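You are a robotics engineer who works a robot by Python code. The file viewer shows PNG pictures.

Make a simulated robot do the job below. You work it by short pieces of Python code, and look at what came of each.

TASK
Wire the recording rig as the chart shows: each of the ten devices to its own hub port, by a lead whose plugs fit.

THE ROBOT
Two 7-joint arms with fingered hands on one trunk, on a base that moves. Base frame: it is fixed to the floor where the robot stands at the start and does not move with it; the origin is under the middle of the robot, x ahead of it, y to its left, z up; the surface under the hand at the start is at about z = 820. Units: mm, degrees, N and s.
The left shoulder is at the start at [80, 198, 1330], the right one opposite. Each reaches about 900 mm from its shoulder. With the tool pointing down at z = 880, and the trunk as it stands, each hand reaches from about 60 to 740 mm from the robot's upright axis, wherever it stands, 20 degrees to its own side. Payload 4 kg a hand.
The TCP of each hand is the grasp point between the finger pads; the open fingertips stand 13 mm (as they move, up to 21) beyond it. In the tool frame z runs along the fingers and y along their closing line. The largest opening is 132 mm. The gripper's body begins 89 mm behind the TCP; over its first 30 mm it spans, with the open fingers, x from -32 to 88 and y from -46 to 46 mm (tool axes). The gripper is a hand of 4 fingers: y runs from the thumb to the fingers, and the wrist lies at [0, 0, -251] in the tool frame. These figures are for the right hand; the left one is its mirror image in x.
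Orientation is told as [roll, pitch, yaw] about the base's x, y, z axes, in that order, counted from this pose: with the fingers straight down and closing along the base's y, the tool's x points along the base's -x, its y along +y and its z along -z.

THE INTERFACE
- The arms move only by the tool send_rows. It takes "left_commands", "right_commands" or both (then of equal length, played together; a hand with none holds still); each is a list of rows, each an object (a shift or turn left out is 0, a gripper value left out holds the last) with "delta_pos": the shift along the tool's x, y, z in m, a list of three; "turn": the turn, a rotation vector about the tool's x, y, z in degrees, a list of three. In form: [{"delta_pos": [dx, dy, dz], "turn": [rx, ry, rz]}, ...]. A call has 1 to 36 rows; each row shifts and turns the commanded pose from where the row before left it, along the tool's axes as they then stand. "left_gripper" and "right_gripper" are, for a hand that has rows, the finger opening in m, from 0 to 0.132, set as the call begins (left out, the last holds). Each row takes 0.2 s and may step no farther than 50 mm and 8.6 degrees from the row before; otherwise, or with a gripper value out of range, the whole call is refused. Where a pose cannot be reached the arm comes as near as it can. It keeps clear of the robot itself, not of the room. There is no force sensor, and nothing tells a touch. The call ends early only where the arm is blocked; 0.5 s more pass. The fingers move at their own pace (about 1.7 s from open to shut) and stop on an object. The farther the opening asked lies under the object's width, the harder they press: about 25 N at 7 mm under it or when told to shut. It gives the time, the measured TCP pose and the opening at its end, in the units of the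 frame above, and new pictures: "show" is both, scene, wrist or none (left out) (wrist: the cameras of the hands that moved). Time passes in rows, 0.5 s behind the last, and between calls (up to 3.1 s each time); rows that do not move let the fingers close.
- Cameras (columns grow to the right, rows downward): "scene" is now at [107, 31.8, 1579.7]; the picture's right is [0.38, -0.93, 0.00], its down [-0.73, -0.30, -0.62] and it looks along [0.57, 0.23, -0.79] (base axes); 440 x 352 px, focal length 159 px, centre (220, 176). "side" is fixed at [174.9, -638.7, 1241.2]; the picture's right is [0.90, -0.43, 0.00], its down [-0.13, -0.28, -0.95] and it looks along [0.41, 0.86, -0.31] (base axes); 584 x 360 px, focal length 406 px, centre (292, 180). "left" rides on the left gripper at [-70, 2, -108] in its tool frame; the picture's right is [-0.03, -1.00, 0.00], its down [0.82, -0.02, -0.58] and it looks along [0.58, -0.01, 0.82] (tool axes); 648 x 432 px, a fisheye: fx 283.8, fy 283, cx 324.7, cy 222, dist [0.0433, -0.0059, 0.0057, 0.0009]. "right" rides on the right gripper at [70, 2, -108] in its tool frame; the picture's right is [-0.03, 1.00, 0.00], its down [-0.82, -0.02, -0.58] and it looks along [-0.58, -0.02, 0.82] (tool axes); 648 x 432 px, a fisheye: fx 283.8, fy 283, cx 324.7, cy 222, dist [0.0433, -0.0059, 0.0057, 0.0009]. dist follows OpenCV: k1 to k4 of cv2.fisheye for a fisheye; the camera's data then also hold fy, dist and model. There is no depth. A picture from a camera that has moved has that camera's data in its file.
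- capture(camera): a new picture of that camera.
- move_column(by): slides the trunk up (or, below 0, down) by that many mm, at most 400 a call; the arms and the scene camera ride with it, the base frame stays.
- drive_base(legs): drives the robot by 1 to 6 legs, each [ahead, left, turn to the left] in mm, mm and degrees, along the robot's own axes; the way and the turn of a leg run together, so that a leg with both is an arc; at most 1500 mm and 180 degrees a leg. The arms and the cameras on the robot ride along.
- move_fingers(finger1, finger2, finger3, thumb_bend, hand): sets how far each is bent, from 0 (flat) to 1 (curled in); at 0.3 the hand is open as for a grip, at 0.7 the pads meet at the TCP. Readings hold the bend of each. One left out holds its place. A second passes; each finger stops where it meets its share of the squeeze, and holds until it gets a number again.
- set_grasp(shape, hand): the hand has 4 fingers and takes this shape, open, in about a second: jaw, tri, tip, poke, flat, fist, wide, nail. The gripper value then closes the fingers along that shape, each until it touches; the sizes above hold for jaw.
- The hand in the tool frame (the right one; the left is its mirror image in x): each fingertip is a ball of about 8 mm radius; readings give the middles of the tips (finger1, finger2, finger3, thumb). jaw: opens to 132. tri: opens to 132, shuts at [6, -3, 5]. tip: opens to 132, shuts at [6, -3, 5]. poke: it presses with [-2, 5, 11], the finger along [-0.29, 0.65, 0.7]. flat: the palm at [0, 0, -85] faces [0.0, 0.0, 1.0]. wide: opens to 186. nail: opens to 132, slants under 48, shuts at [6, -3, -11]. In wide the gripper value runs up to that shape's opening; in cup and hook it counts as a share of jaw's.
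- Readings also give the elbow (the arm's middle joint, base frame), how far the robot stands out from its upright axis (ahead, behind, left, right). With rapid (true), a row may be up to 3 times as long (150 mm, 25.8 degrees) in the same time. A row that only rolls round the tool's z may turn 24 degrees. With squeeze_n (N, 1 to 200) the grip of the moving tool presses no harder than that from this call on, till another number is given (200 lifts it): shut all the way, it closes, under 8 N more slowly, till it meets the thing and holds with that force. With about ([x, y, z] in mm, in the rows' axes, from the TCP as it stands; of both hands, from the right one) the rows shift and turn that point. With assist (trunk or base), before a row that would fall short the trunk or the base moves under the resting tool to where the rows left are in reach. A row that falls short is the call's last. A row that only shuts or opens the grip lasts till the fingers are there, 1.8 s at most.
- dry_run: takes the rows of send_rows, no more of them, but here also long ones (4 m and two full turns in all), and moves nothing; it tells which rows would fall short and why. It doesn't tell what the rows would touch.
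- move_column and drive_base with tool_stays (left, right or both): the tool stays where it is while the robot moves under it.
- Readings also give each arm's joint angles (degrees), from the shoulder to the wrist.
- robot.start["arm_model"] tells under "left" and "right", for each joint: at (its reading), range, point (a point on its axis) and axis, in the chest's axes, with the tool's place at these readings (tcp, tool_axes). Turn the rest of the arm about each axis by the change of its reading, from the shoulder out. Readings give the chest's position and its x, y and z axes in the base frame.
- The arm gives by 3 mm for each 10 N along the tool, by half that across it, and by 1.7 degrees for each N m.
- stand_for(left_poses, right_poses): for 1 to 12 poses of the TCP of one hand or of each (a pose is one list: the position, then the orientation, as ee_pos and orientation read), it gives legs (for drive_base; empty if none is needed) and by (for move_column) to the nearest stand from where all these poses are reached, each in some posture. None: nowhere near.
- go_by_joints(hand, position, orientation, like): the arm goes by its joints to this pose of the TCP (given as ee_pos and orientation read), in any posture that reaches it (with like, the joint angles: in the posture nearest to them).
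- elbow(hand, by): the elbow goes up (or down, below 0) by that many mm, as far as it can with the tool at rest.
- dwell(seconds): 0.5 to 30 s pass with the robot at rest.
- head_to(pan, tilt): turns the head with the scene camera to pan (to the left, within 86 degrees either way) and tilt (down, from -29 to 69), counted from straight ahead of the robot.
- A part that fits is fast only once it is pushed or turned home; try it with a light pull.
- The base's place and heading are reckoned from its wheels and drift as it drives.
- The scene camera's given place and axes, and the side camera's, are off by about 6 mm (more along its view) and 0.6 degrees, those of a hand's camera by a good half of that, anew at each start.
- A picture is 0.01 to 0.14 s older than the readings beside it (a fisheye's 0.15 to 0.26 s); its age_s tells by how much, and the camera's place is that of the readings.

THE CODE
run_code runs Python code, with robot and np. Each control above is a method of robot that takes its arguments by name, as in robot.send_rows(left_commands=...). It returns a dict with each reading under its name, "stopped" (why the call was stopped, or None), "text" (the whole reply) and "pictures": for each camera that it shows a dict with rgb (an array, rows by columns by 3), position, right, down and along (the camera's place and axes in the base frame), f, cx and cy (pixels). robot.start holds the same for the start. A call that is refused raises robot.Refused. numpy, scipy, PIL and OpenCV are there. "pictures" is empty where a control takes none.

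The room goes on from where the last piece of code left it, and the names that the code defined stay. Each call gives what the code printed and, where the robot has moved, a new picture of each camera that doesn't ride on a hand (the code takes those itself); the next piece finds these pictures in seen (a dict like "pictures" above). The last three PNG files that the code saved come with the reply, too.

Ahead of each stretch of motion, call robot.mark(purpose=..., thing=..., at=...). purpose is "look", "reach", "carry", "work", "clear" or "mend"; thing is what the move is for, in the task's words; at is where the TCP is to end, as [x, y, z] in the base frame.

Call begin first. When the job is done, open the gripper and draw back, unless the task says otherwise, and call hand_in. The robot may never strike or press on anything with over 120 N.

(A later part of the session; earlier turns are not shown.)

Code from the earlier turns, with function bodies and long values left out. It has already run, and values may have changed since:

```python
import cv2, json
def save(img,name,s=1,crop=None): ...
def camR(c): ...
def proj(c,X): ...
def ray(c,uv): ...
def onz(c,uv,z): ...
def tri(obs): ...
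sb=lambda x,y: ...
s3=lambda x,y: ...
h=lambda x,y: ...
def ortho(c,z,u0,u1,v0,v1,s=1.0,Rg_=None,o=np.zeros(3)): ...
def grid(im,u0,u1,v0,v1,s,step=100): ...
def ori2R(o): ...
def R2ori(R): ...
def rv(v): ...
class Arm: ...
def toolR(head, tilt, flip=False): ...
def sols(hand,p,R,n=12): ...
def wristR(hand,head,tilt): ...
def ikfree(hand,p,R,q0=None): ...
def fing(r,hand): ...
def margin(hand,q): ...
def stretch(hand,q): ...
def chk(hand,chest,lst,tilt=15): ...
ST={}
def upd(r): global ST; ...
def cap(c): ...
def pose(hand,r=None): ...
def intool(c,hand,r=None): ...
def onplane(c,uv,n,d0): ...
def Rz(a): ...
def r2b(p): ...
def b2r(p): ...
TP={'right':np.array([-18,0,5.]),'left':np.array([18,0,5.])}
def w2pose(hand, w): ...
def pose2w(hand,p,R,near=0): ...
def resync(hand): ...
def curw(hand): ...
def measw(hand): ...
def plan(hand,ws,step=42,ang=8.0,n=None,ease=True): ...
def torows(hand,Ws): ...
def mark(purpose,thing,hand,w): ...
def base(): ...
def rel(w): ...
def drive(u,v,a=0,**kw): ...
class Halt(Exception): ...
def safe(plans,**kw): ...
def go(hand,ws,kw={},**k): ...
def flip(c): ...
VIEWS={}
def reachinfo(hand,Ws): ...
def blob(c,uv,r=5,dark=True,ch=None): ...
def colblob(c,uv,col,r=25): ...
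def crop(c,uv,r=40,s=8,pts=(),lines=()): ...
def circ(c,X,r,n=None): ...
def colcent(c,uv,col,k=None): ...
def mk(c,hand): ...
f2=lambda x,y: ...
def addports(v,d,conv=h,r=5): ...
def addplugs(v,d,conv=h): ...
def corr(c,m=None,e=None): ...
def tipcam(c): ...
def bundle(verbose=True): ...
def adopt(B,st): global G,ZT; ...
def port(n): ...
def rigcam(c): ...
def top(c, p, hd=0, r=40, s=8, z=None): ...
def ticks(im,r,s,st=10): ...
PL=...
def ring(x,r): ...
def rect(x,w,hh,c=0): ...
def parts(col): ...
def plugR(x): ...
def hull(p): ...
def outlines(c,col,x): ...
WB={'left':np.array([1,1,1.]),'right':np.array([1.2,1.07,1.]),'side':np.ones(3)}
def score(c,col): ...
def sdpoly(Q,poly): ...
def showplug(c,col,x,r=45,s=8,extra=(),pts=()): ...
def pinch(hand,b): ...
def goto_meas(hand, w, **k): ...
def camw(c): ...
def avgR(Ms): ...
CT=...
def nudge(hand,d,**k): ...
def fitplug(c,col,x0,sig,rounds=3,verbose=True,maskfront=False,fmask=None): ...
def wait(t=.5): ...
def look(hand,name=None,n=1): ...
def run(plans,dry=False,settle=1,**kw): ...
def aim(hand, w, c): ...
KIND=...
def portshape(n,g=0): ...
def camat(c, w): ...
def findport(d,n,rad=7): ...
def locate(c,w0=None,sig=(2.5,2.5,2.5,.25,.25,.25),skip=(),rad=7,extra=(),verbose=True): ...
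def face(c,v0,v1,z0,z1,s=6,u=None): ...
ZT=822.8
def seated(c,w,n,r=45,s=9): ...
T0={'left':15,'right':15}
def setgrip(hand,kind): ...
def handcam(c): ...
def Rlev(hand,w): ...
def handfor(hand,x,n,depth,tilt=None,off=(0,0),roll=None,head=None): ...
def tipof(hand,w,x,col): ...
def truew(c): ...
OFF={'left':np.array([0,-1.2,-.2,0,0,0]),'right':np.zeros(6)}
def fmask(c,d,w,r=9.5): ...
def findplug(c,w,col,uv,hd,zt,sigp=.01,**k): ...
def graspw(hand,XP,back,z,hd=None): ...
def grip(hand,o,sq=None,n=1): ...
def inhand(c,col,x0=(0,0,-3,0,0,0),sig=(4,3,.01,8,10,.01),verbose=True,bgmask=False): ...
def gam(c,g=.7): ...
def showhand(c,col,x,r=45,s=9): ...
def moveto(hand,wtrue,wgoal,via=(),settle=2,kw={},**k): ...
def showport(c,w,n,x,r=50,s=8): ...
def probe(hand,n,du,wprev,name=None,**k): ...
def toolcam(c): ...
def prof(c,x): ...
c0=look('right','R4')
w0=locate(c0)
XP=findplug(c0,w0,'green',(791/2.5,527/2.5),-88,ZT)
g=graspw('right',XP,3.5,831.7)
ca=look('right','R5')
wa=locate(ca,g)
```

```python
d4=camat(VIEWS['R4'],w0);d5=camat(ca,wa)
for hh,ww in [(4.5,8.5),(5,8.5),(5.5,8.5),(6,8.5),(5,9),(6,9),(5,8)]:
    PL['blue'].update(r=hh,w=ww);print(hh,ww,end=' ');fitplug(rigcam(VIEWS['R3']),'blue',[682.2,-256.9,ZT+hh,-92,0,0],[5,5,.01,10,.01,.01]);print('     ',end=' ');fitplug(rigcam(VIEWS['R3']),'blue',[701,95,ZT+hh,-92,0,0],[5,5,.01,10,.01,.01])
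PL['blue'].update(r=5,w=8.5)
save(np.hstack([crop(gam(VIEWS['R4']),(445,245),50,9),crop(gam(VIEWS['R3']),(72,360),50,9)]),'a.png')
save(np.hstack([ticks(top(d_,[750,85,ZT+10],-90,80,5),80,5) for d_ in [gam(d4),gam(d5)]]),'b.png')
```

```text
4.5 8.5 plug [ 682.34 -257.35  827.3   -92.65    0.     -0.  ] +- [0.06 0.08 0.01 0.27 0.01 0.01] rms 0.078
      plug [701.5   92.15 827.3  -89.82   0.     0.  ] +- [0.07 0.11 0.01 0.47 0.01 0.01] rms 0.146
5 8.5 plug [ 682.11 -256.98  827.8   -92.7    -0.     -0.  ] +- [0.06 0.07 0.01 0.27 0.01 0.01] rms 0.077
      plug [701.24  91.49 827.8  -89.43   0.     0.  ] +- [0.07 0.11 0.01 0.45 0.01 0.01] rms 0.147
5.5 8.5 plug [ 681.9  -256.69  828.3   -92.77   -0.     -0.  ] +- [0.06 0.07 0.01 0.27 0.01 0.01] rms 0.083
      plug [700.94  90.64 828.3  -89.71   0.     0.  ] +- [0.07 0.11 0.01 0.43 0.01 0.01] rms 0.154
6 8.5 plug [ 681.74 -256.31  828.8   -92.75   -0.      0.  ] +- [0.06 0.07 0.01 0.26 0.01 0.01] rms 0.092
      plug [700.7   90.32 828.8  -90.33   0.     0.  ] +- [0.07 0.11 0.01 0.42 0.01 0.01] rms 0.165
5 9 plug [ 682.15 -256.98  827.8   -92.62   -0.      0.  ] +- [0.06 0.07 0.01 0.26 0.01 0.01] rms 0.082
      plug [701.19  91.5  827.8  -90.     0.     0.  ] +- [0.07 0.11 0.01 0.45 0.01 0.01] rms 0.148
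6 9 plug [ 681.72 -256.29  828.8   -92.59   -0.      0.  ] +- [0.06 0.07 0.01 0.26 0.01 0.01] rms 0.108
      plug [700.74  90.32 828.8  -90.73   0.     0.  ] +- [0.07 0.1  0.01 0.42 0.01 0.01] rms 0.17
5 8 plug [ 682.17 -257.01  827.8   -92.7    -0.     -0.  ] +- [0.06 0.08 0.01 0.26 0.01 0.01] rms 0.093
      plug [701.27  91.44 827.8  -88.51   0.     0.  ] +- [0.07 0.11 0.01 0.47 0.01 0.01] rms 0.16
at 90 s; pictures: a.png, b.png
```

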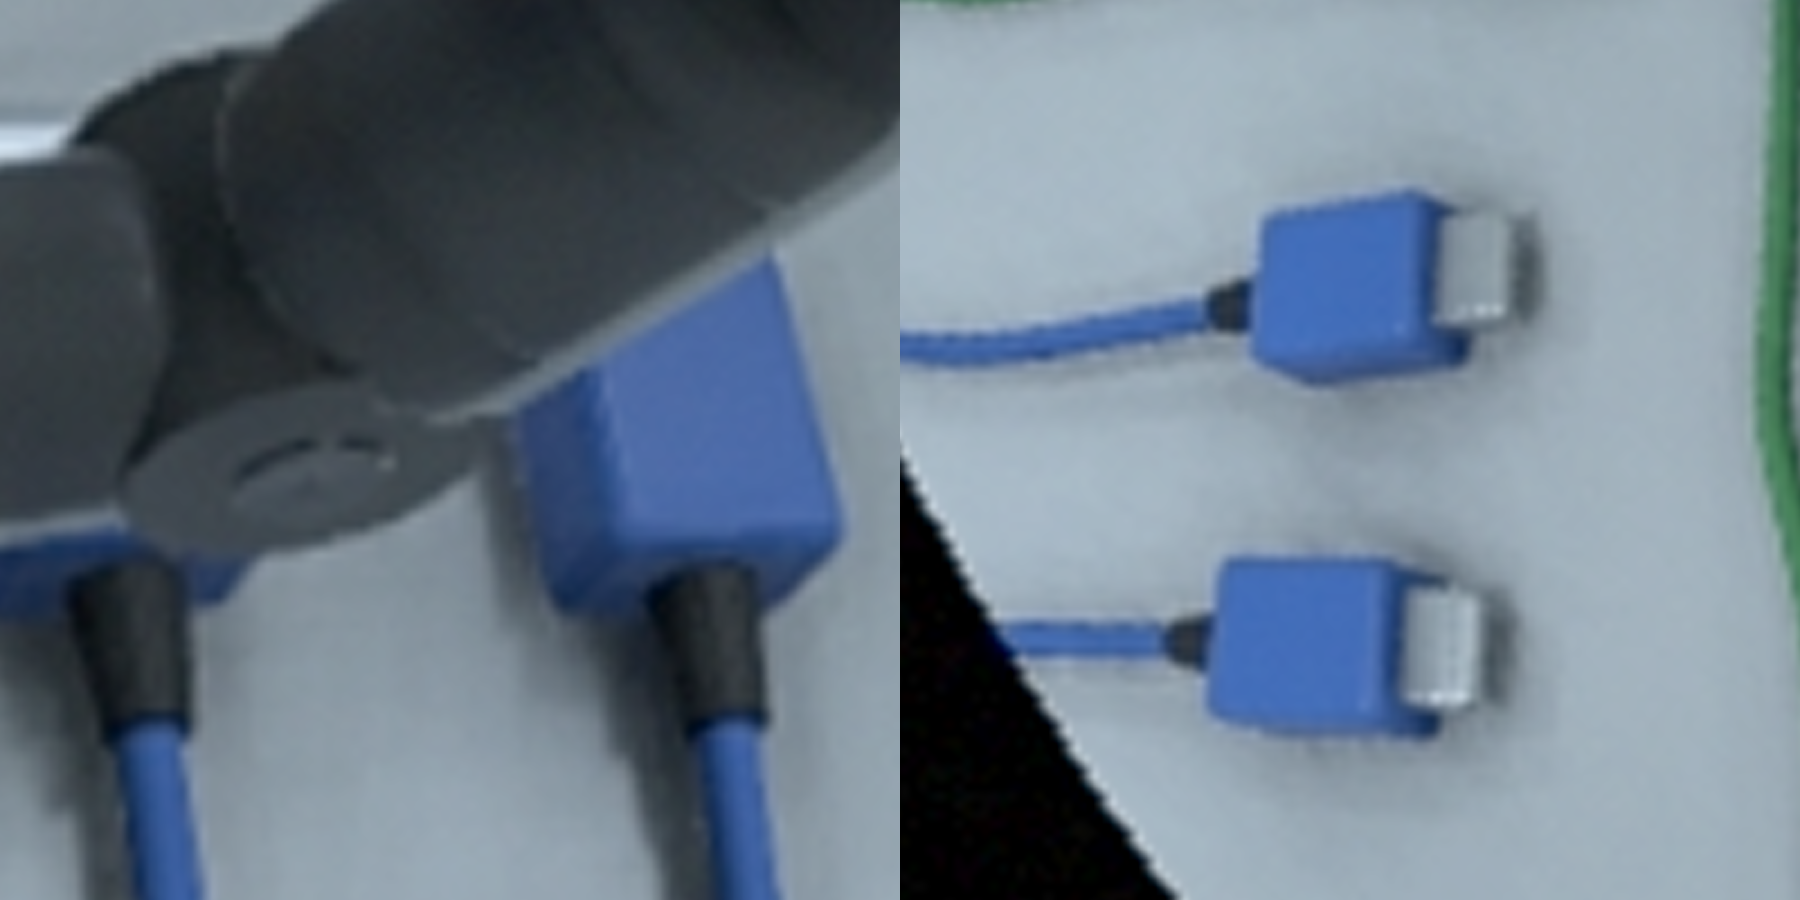

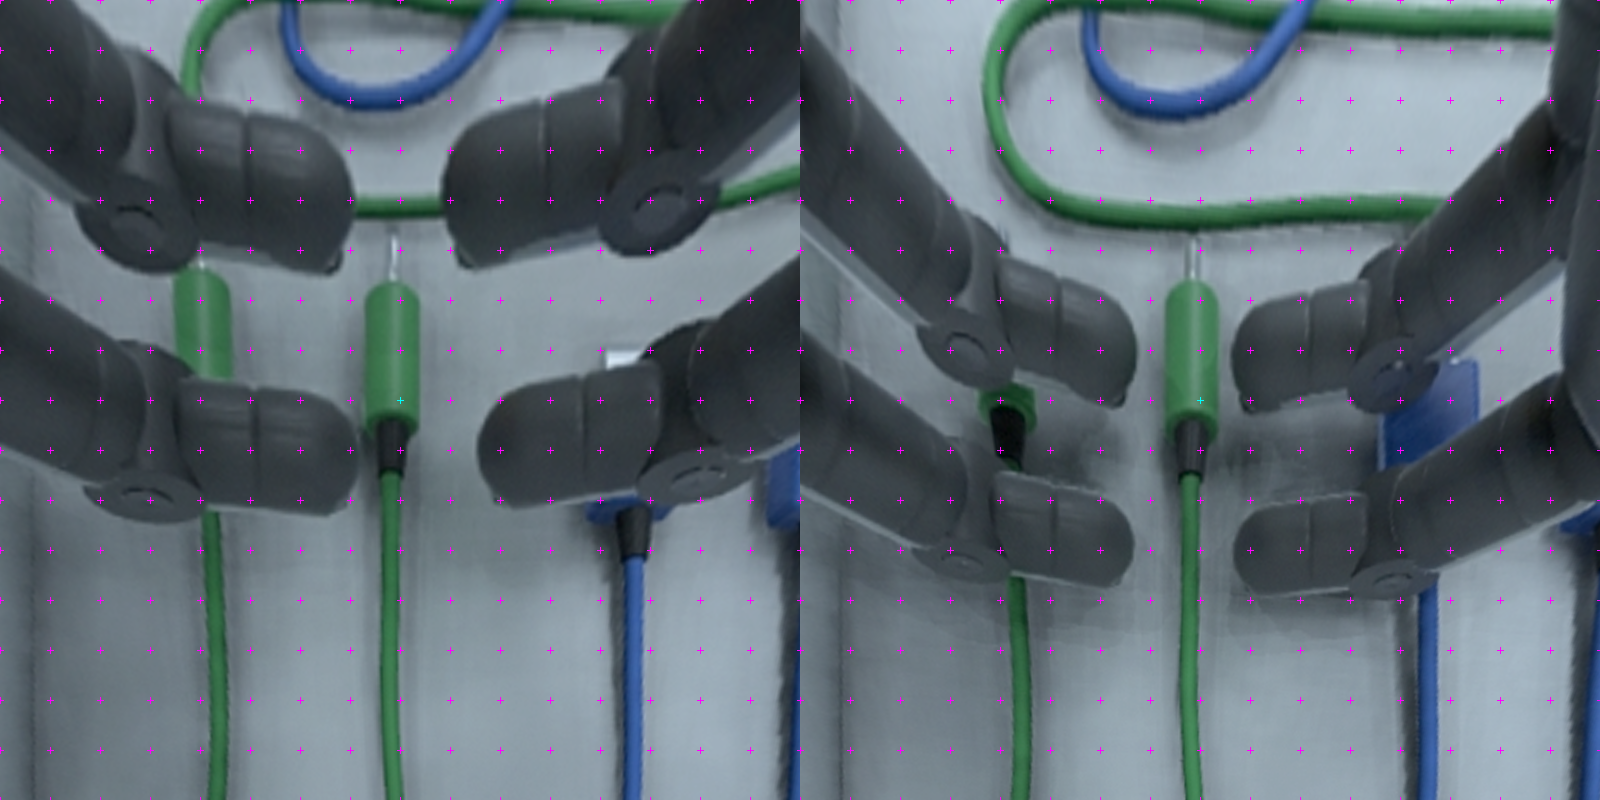

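```python
PL['blue'].update(r=5,w=8.5)
mark('reach','blue lead, first plug','right',[703,100,870,-90,15])
w=curw('right');go('right',[[w[0],w[1],858,-90,0,1],[715,105,893,-90,8,0]],step=20,kw=dict(settle=0))
r=upd(robot.move_fingers(finger1=0,thumb_bend=0,finger2=0.63,finger3=0.63,hand='right'))
setgrip('right','claw')
go('right',[[703,100,862,-90,15,0]],n=7,kw=dict(settle=3,squeeze_n=25));fing(ST,'right')
c0=look('right','R6');w0=locate(c0);save(c0['rgb'],'a.png',2.5)
```

```text
right t 91.7 w [715.97 105.26 893.08 -89.88   8.3   -0.1 ] err [ 0.97  0.26  0.08  0.12  0.3  -0.1 ] q [-17  -9  51  67 113 146 136]
right t 95.5 w [700.87 101.22 860.59 -89.82  15.2   -0.19] err [-2.13  1.22 -1.41  0.18  0.2  -0.19] q [-22 -10  49  66 108 145 139]
right fingers 171.6 [0.23, 0.63, 0.63, 0.19] [[18.2, 81.6, -2.0], [-17.5, 19.2, 5.4], [-17.6, -19.2, 4.9], [17.7, -103.4, -13.3]] None
loc [702.49  99.74 860.99 -89.8   15.23  -0.25] +- [0.37 0.23 0.6  0.16 0.13 0.24] vs read [-0.95 -1.39 -0.64  0.   -0.07 -0.02] {'h6': [0.0, 0.0], 'h7': [-0.1, -0.1], 'h9': [0.0, -0.0], 'h10': [-0.0, 0.1]}
at 96 s; pictures: scene, side, a.png
```

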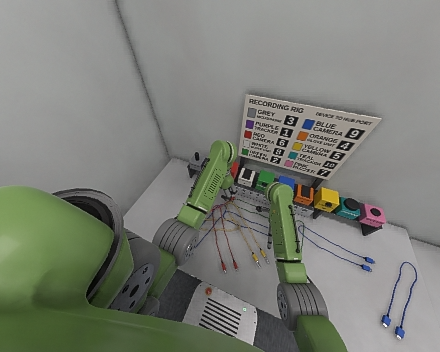

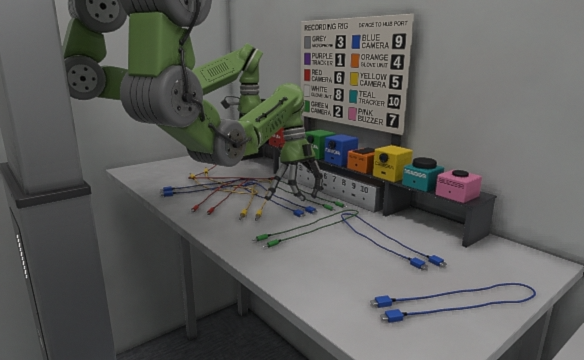

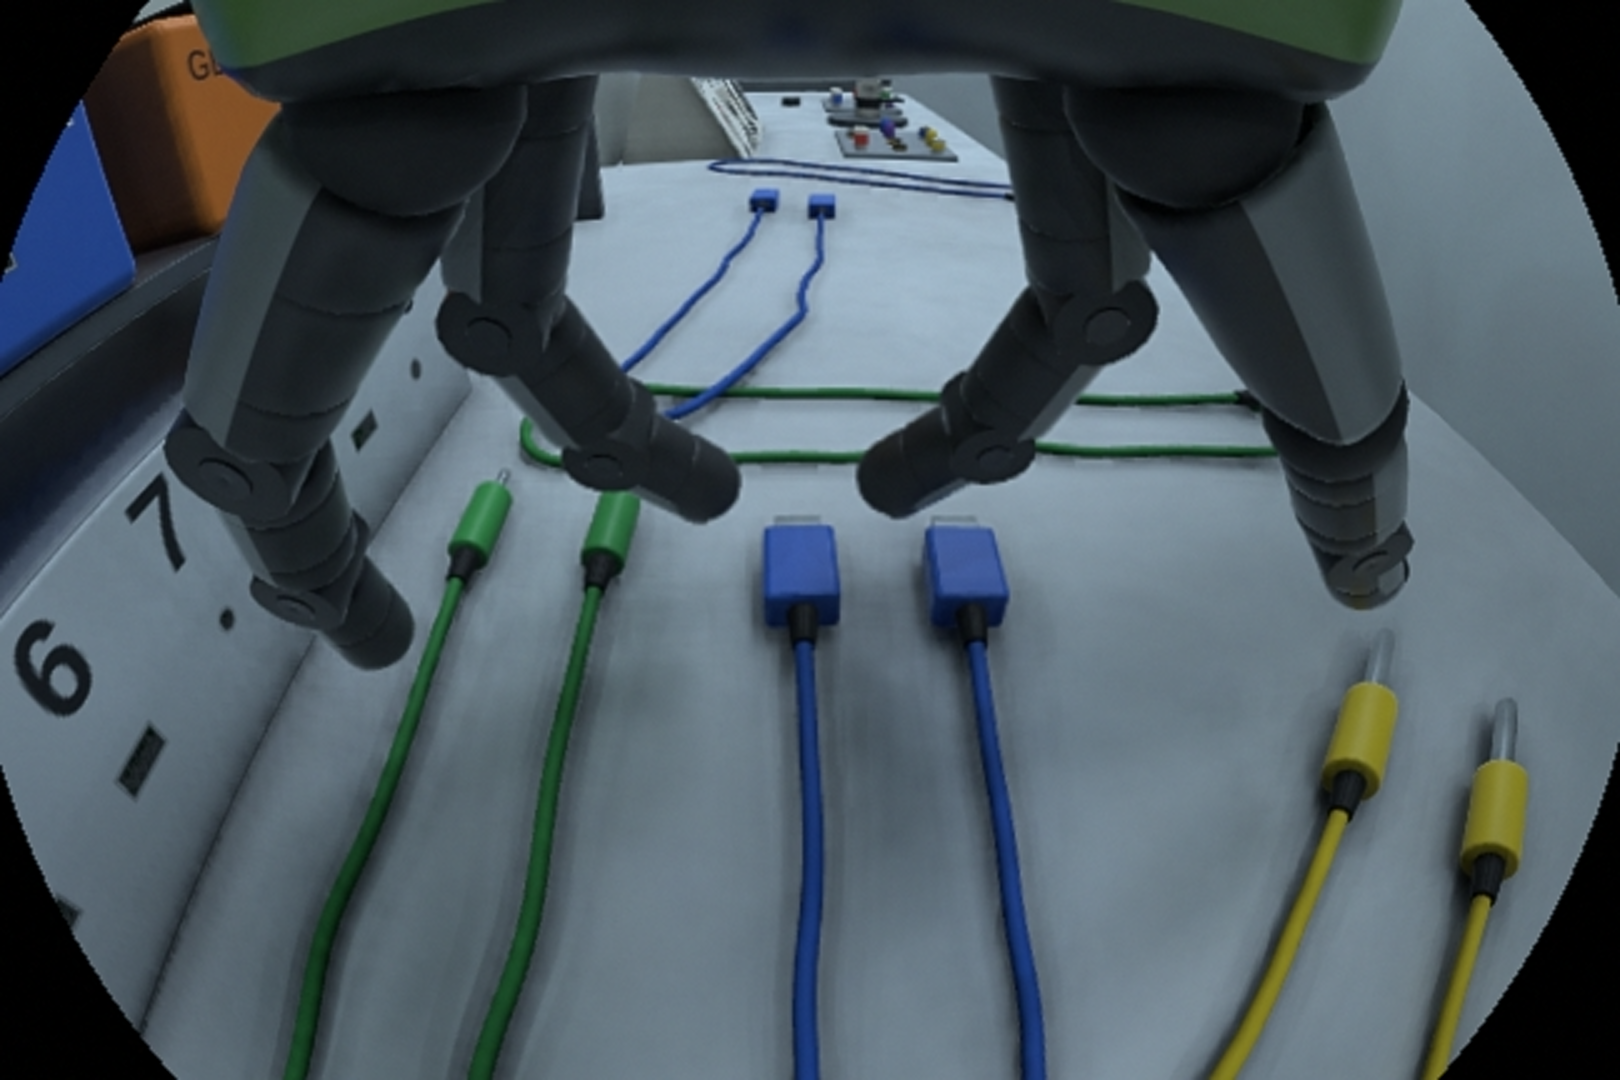

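```python
WB['right']=np.array([1.25,1.09,1.])
for hh,ww in [(4.5,8.5),(5,8.5),(5.5,8.5),(5,8),(5,8.25),(4.5,8)]:
    PL['blue'].update(r=hh,w=ww);print(hh,ww,end=' ');findplug(c0,w0,'blue',(801/2.5,570/2.5),-90,ZT);print('      ',end=' ');findplug(c0,w0,'blue',(967/2.5,572/2.5),-90,ZT)
PL['blue'].update(r=5,w=8.25)
XP=findplug(c0,w0,'blue',(801/2.5,570/2.5),-90,ZT);X2=findplug(c0,w0,'blue',(967/2.5,572/2.5),-90,ZT)
d=gam(camat(c0,w0))
for v in [(1360/2.5,735/2.5,-135),(1495/2.5,815/2.5,-135)]:
    for rr in [6.5,7,7.5]: PL['yellow']['r']=rr;xy=findplug(c0,w0,'yellow',v[:2],v[2],ZT)
PL['yellow']['r']=7;xy=findplug(c0,w0,'yellow',(1360/2.5,735/2.5),-135,ZT)
save(np.vstack([showplug(d,'blue',XP,40,10),showplug(d,'yellow',xy,50,8)]),'a.png')
```

```text
4.5 8.5 plug [701.64  92.64 827.3  -89.19   0.    -0.  ] +- [0.04 0.05 0.01 0.15 0.01 0.01] rms 0.067
       plug [661.51  94.09 827.3  -94.16   0.     0.  ] +- [0.03 0.05 0.01 0.14 0.01 0.01] rms 0.08
5 8.5 plug [701.66  93.29 827.8  -89.18  -0.     0.  ] +- [0.03 0.05 0.01 0.15 0.01 0.01] rms 0.07
       plug [661.78  94.78 827.8  -93.99  -0.     0.  ] +- [0.03 0.05 0.01 0.14 0.01 0.01] rms 0.077
5.5 8.5 plug [701.7   93.82 828.3  -89.02  -0.    -0.  ] +- [0.03 0.05 0.01 0.14 0.01 0.01] rms 0.092
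       plug [662.04  95.42 828.3  -93.79  -0.    -0.  ] +- [0.03 0.05 0.01 0.13 0.01 0.01] rms 0.089
5 8 plug [701.69  93.32 827.8  -89.11  -0.    -0.  ] +- [0.03 0.05 0.01 0.14 0.01 0.01] rms 0.121
       plug [661.72  94.81 827.8  -93.91  -0.     0.  ] +- [0.03 0.05 0.01 0.14 0.01 0.01] rms 0.102
5 8.25 plug [701.64  93.33 827.8  -89.19  -0.     0.  ] +- [0.03 0.05 0.01 0.14 0.01 0.01] rms 0.093
       plug [661.73  94.78 827.8  -94.02  -0.     0.  ] +- [0.03 0.05 0.01 0.14 0.01 0.01] rms 0.087
4.5 8 plug [701.69  92.66 827.3  -89.03   0.    -0.  ] +- [0.03 0.05 0.01 0.14 0.01 0.01] rms 0.123
       plug [661.46  94.11 827.3  -94.     0.     0.  ] +- [0.03 0.05 0.01 0.14 0.01 0.01] rms 0.111
plug [701.64  93.33 827.8  -89.19  -0.     0.  ] +- [0.03 0.05 0.01 0.14 0.01 0.01] rms 0.093
plug [661.73  94.78 827.8  -94.02  -0.     0.  ] +- [0.03 0.05 0.01 0.14 0.01 0.01] rms 0.087
plug [ 577.87  154.75  829.3  -134.98    0.     -0.  ] +- [0.05 0.04 0.01 0.14 0.01 0.01] rms 0.073
plug [ 578.54  155.14  829.8  -135.13   -0.      0.  ] +- [0.05 0.04 0.01 0.13 0.01 0.01] rms 0.061
plug [ 579.13  155.47  830.29 -135.28   -0.      0.  ] +- [0.05 0.04 0.01 0.13 0.01 0.01] rms 0.116
plug [ 549.68  182.43  829.3  -136.49    0.      0.  ] +- [0.05 0.04 0.01 0.15 0.01 0.01] rms 0.076
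plug [ 550.5   182.7   829.8  -136.75   -0.     -0.  ] +- [0.05 0.04 0.01 0.14 0.01 0.01] rms 0.065
plug [ 551.27  182.98  830.3  -137.08   -0.     -0.  ] +- [0.05 0.04 0.01 0.14 0.01 0.01] rms 0.114
plug [ 578.54  155.14  829.8  -135.13   -0.      0.  ] +- [0.05 0.04 0.01 0.13 0.01 0.01] rms 0.061
at 96 s; pictures: a.png
```

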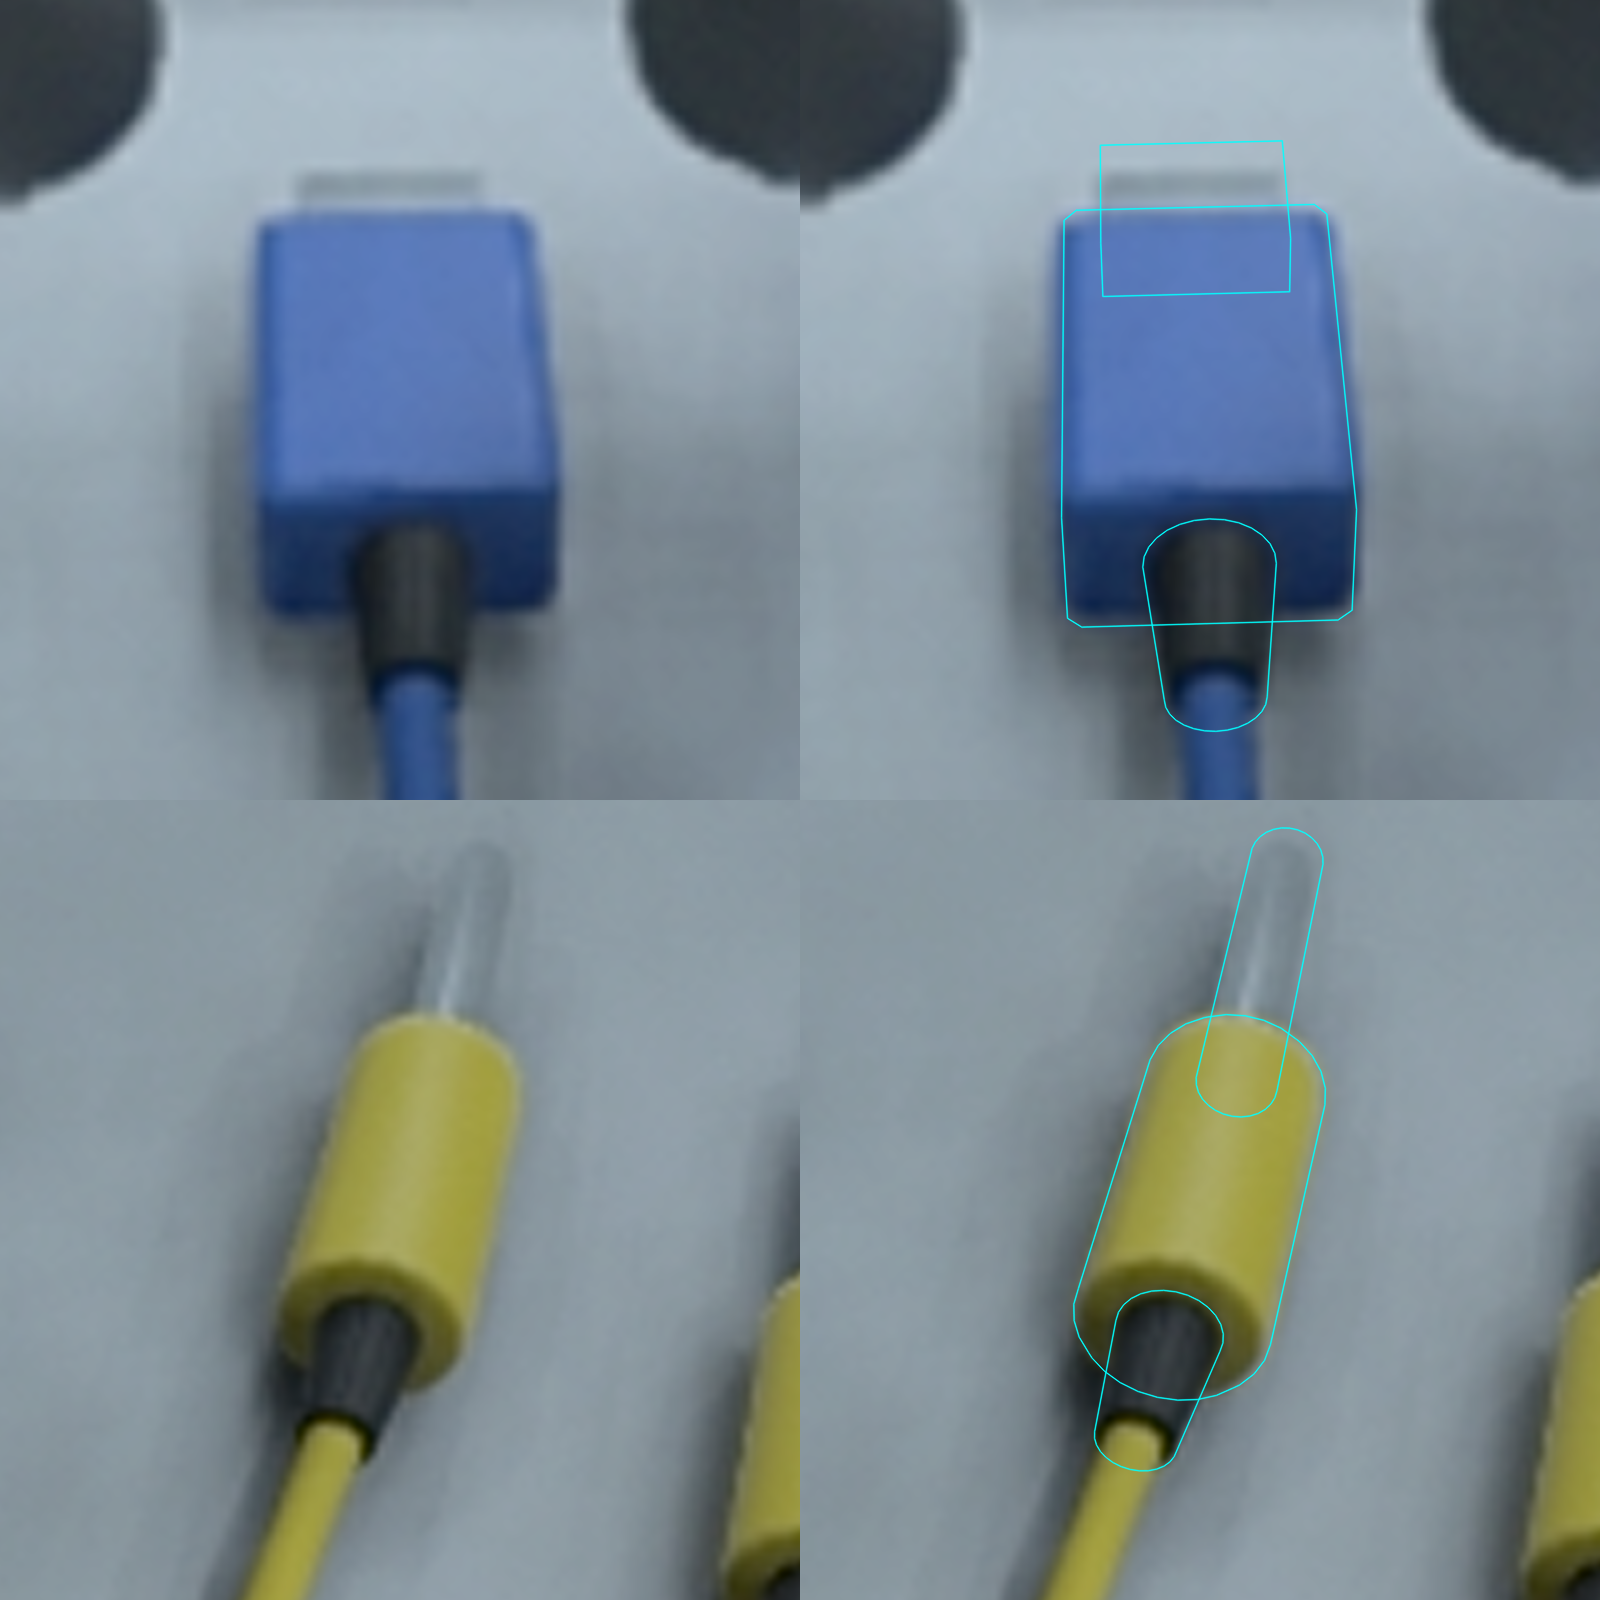

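```python
def parts(col):
    m=PL[col];rel=np.r_[ring(-13,3.6),ring(-23,2.6)]
    if col=='blue': return np.r_[rect(-13,m['w']-.8,m['r']-.8,.3),rect(-12.2,m['w'],m['r'],.8),rect(12.2,m['w'],m['r'],.8),rect(13,m['w']-.8,m['r']-.8,.3)],rel,np.r_[rect(13,m['tw'],m['tr']),rect(13+m['tl'],m['tw'],m['tr'])]
    return np.r_[ring(-13,m['r']-.5),ring(-12.3,m['r']),ring(12.3,m['r']),ring(13,m['r']-.5)],rel,np.r_[ring(13,m['tr']),ring(13+m['tl']-1.5,m['tr']),ring(13+m['tl'],m['tr']-1.2)]
PL['blue'].update(w=8.8,tl=8);PL['yellow'].update(tl=28)
XP=findplug(c0,w0,'blue',XP[:3],-90,ZT,sigp=5);XP=findplug(c0,w0,'blue',XP[:3],-90,ZT)
g=graspw('right',XP,1,831.0);mark('reach','blue lead, first plug','right',g)
moveto('right',w0,g,via=[g+[0,0,13,0,0,0]],step=9);fing(ST,'right')
ca=look('right','R7');wa=locate(ca,g);xa=inhand(ca,'blue',(1,0,ZT+5-wa[2],0,0,0))
save(gam(ca)['rgb'],'a.png',4,(160,110,480,330))
```

```text
plug [701.67  93.12 827.8  -89.05   0.52  -0.  ] +- [0.03 0.06 0.01 0.14 0.25 0.01] rms 0.049
plug [701.66  93.15 827.8  -89.05   0.    -0.  ] +- [0.03 0.05 0.01 0.14 0.01 0.01] rms 0.051
right t 97.4 w [701.17  94.29 832.93 -89.44  15.     0.1 ] err [-0.99 -0.12  0.91 -0.19  0.23 -0.15] q [-21  -8  43  69 113 137 144]
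right fingers 188.2 [0.0, 0.63, 0.63, 0.23] [[17.9, 102.6, -12.3], [-17.5, 19.2, 5.4], [-17.6, -19.2, 4.9], [17.8, -100.3, -10.5]] None
loc [701.87  93.2  832.58 -89.07  14.99   0.03] +- [1.99 1.28 1.15 0.25 0.25 0.25] vs read [ 0.22 -0.95  1.58 -0.02 -0.01  0.03] {'h7': [-0.0, -0.0]}
inhand [ 0.86 -0.39 -4.78  0.29  1.24 -0.  ] gap 22.6 tips y 192.4 ctr y 197.8 cord 1 rms 0.052
at 97 s; pictures: scene, side, a.png
```

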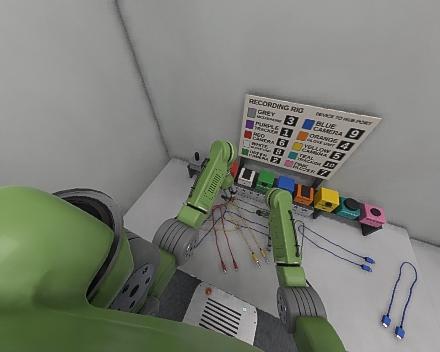

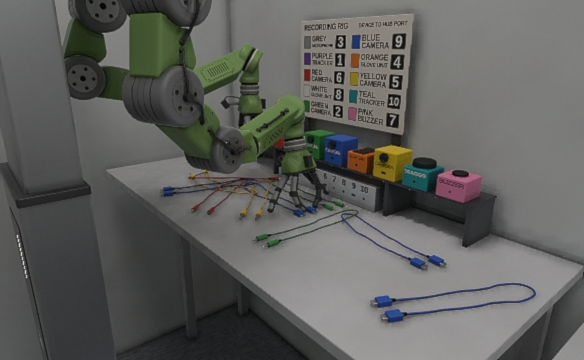

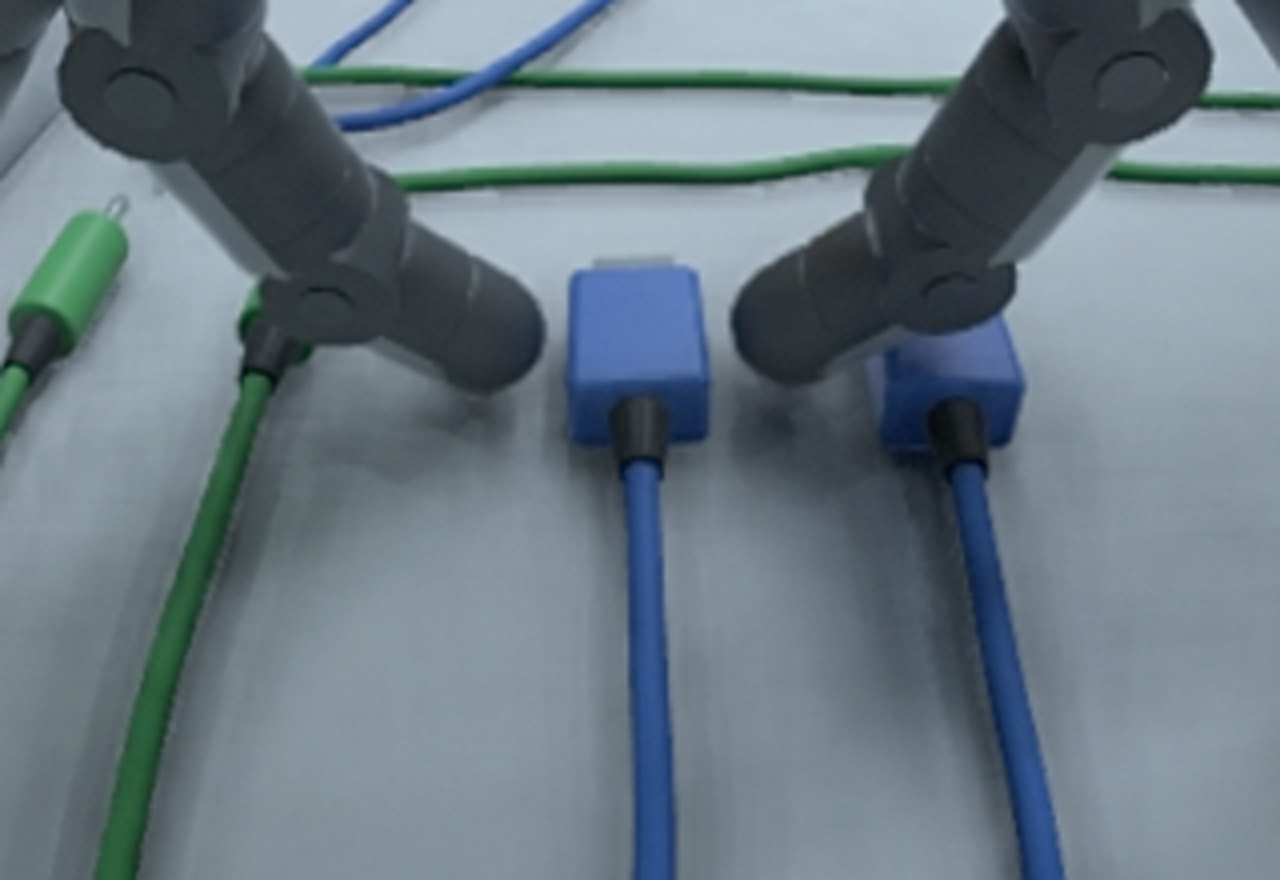

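```python
import inspect
print(T0,TP,KIND,PL)
print(curw('right'),measw('right'),curw('left'))
```

```text
{'left': 0, 'right': 15} {'right': array([-18.,   0.,   5.]), 'left': array([ 18.,   0., -11.])} {'h1': 'red', 'h2': 'blue', 'h3': 'green', 'h4': 'yellow', 'h5': 'blue', 'h6': 'blue', 'h7': 'green', 'h8': 'yellow', 'h9': 'blue', 'h10': 'red', 'pink': 'green', 'teal': 'red', 'yellow': 'blue', 'orange': 'yellow', 'blue': 'blue', 'green': 'blue', 'white': 'yellow', 'red': 'blue', 'purple': 'red', 'grey': 'green'} {'red': {'r': 5.8, 'tl': 8.5, 'tr': 2.75}, 'green': {'r': 5.8, 'tl': 14, 'tr': 1.75}, 'yellow': {'r': 7, 'tl': 28, 'tr': 3.17}, 'blue': {'w': 8.8, 'r': 5, 'tl': 8, 'tw': 6, 'tr': 2.25}}
[702.16  94.41 832.01 -89.24  14.77   0.25] [701.17  94.29 832.93 -89.44  15.     0.1 ] [740. 400. 965. -20.  -0.   0.]
at 97 s; pictures: none, as the robot has not moved
```

```python
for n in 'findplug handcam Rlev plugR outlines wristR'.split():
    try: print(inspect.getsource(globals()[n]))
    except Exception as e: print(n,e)
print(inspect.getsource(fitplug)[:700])
c=look('right','R7b');save(np.hstack([cv2.resize(gam(c)['rgb'],None,fx=1.667,fy=1.667,interpolation=cv2.INTER_CUBIC)[:720],crop(gam(c),(325,215),60,6)]),'a.png')
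save(cap('scene')['rgb'],'b.png',3);save(cap('side')['rgb'],'c.png',2.5)
print(OFF,ST['right_bend'],ST['right_fingertips'])
```

```text
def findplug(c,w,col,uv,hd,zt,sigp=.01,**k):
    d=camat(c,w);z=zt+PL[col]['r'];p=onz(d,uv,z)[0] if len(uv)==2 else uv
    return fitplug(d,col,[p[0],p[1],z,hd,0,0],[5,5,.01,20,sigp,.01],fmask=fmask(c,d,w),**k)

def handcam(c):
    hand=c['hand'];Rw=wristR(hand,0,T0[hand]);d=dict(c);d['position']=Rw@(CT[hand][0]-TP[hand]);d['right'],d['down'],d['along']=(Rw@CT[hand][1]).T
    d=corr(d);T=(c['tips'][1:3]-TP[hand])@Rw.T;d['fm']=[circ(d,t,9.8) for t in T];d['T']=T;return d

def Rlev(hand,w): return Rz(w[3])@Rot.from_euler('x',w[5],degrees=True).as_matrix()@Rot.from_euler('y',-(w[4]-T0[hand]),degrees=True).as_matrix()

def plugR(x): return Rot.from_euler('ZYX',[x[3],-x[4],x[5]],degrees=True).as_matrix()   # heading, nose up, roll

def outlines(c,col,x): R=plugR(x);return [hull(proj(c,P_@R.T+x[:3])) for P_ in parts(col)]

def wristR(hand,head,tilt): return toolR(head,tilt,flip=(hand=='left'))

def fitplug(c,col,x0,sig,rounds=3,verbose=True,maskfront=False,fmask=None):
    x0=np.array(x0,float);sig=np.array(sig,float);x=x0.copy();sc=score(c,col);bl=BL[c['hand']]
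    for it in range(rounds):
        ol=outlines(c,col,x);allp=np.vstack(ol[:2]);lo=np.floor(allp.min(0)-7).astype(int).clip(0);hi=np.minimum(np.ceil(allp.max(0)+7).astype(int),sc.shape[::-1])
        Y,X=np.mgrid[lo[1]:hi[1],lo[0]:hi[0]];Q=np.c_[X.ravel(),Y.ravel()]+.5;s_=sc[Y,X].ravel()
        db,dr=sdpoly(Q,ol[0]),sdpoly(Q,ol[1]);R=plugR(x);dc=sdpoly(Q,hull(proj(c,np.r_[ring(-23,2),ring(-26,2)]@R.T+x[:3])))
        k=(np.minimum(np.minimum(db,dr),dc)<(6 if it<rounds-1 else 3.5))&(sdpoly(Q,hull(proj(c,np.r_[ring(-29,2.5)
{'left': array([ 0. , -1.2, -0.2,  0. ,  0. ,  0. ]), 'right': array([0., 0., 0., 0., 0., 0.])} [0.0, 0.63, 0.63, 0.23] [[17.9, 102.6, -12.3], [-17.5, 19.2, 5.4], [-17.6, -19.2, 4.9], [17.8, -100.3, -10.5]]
at 97 s; pictures: a.png, b.png, c.png
```

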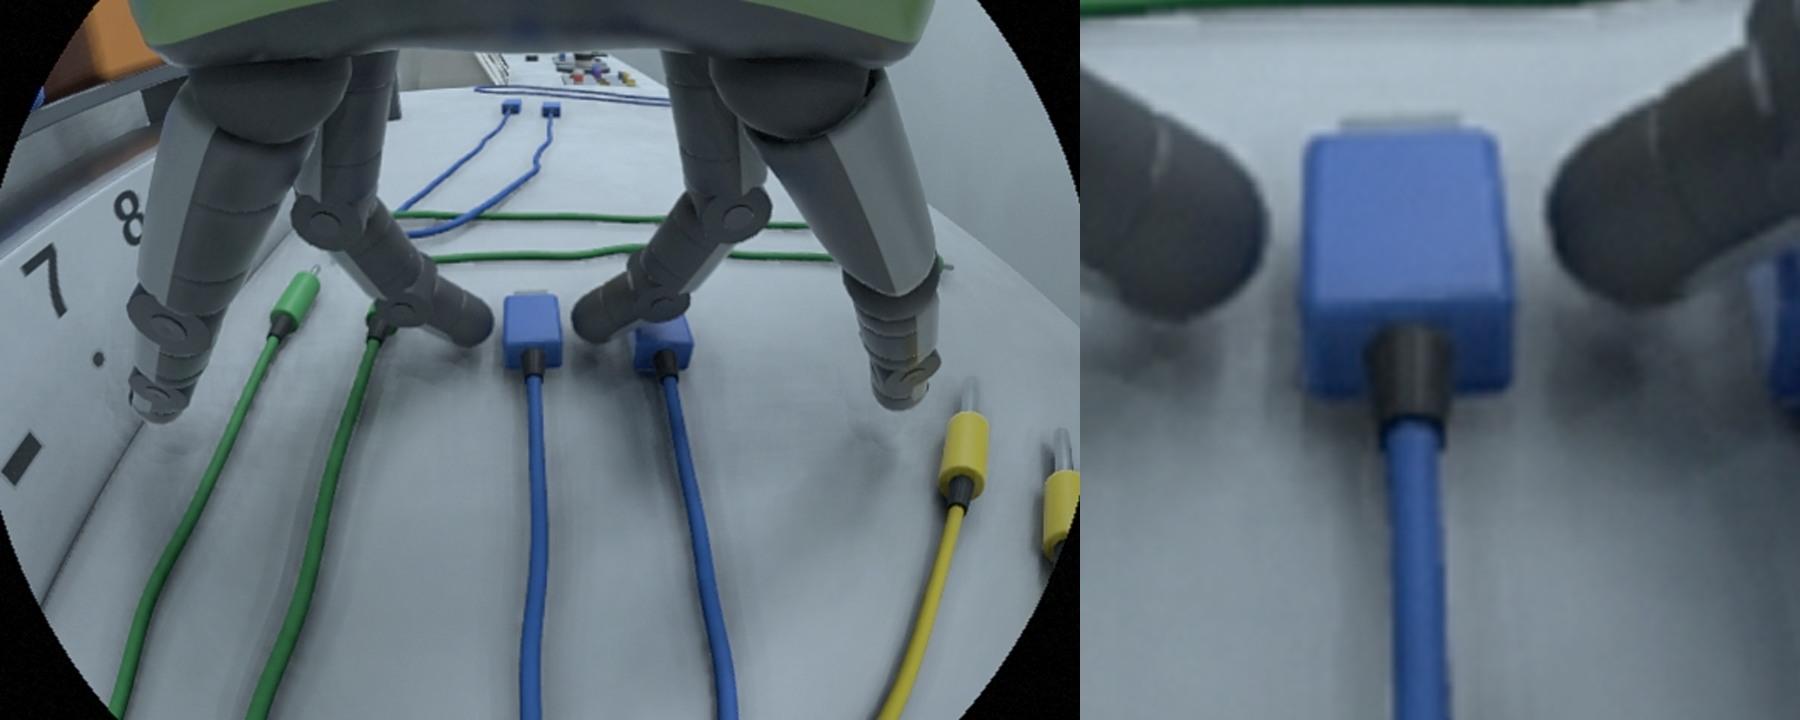

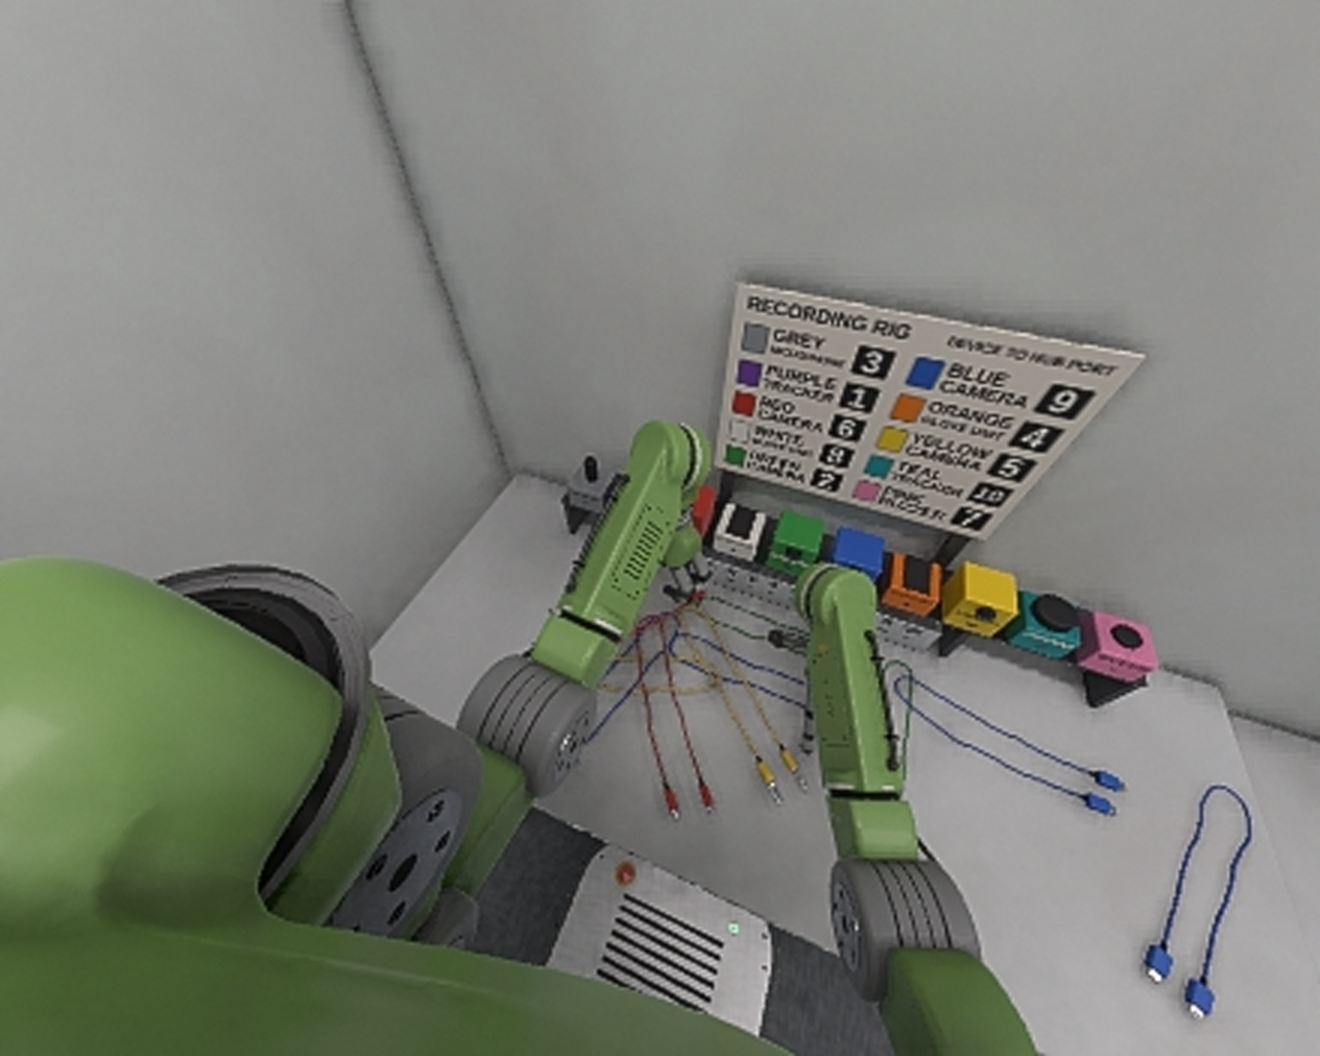

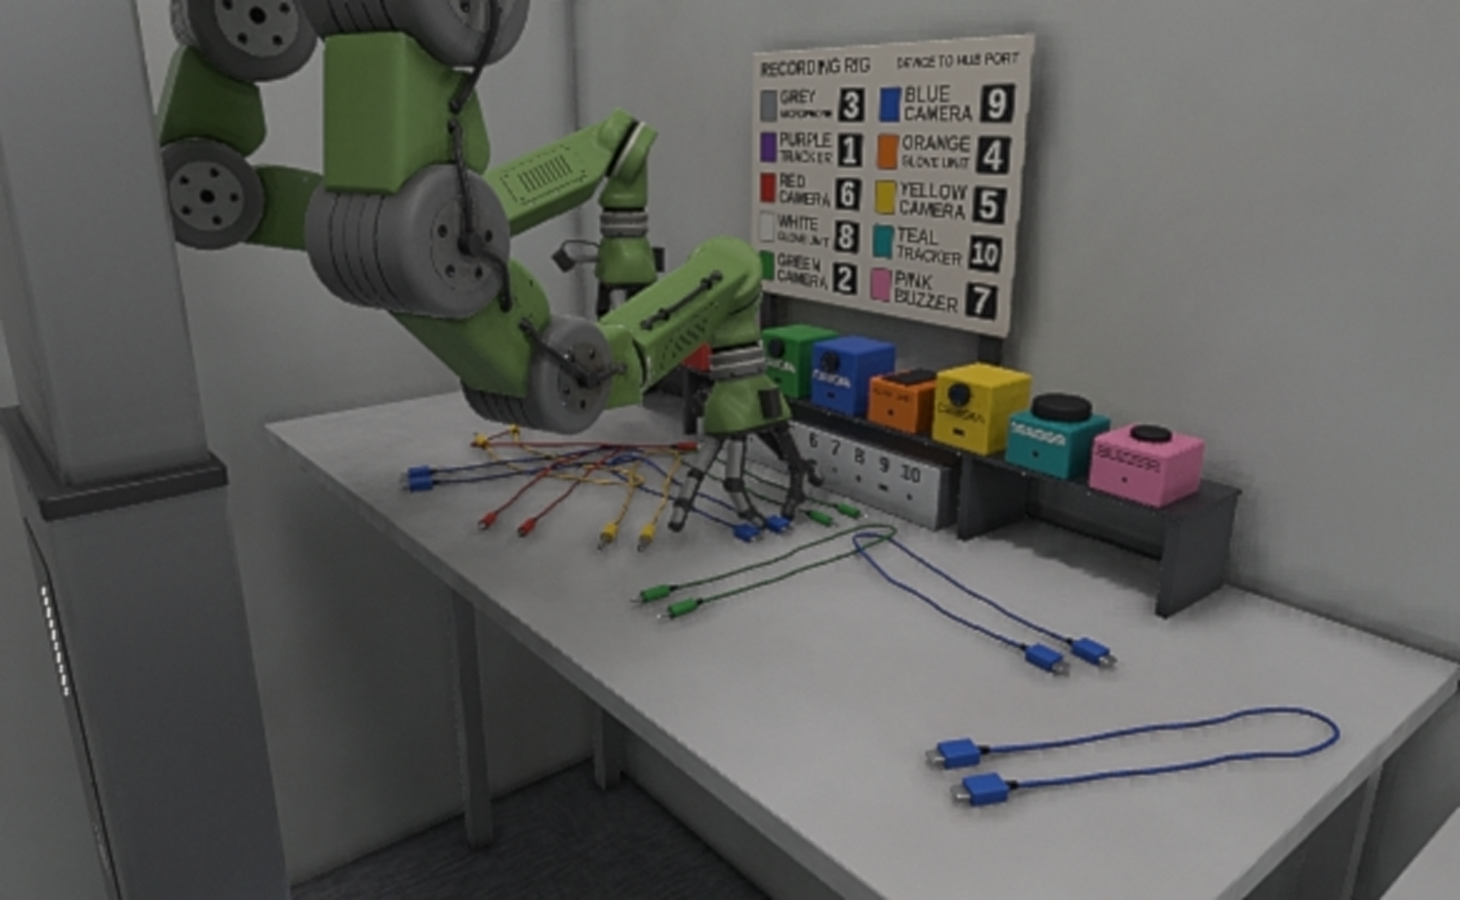

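```python
mark('reach','blue lead plug','right',curw('right'))
r=pinch('right',0.71)
c=look('right','R8');w=locate(c,wa);x=inhand(c,'blue',xa)
print(measw('right')-curw('right'))
save(showhand(c,'blue',x),'a.png')
```

```text
right fingers 189.4 [0.0, 0.66, 0.65, 0.28] [[17.9, 102.6, -12.3], [-17.8, 13.6, 6.9], [-18.3, -14.6, 7.1], [18.4, -100.5, -11.3]] None
loc [702.35  93.35 833.32 -89.07  14.98   0.05] +- [1.97 1.27 1.15 0.25 0.25 0.25] vs read [ 0.49  0.15  0.75  0.   -0.    0.01] {'h7': [-0.0, -0.0]}
inhand [ 0.03 -0.95 -4.78  0.62  0.22 -0.  ] gap 15.3 tips y 191.7 ctr y 198.8 cord -0 rms 0.058
[-0.31  1.07  0.45  0.06  0.33  0.04]
at 98 s; pictures: scene, side, a.png
```

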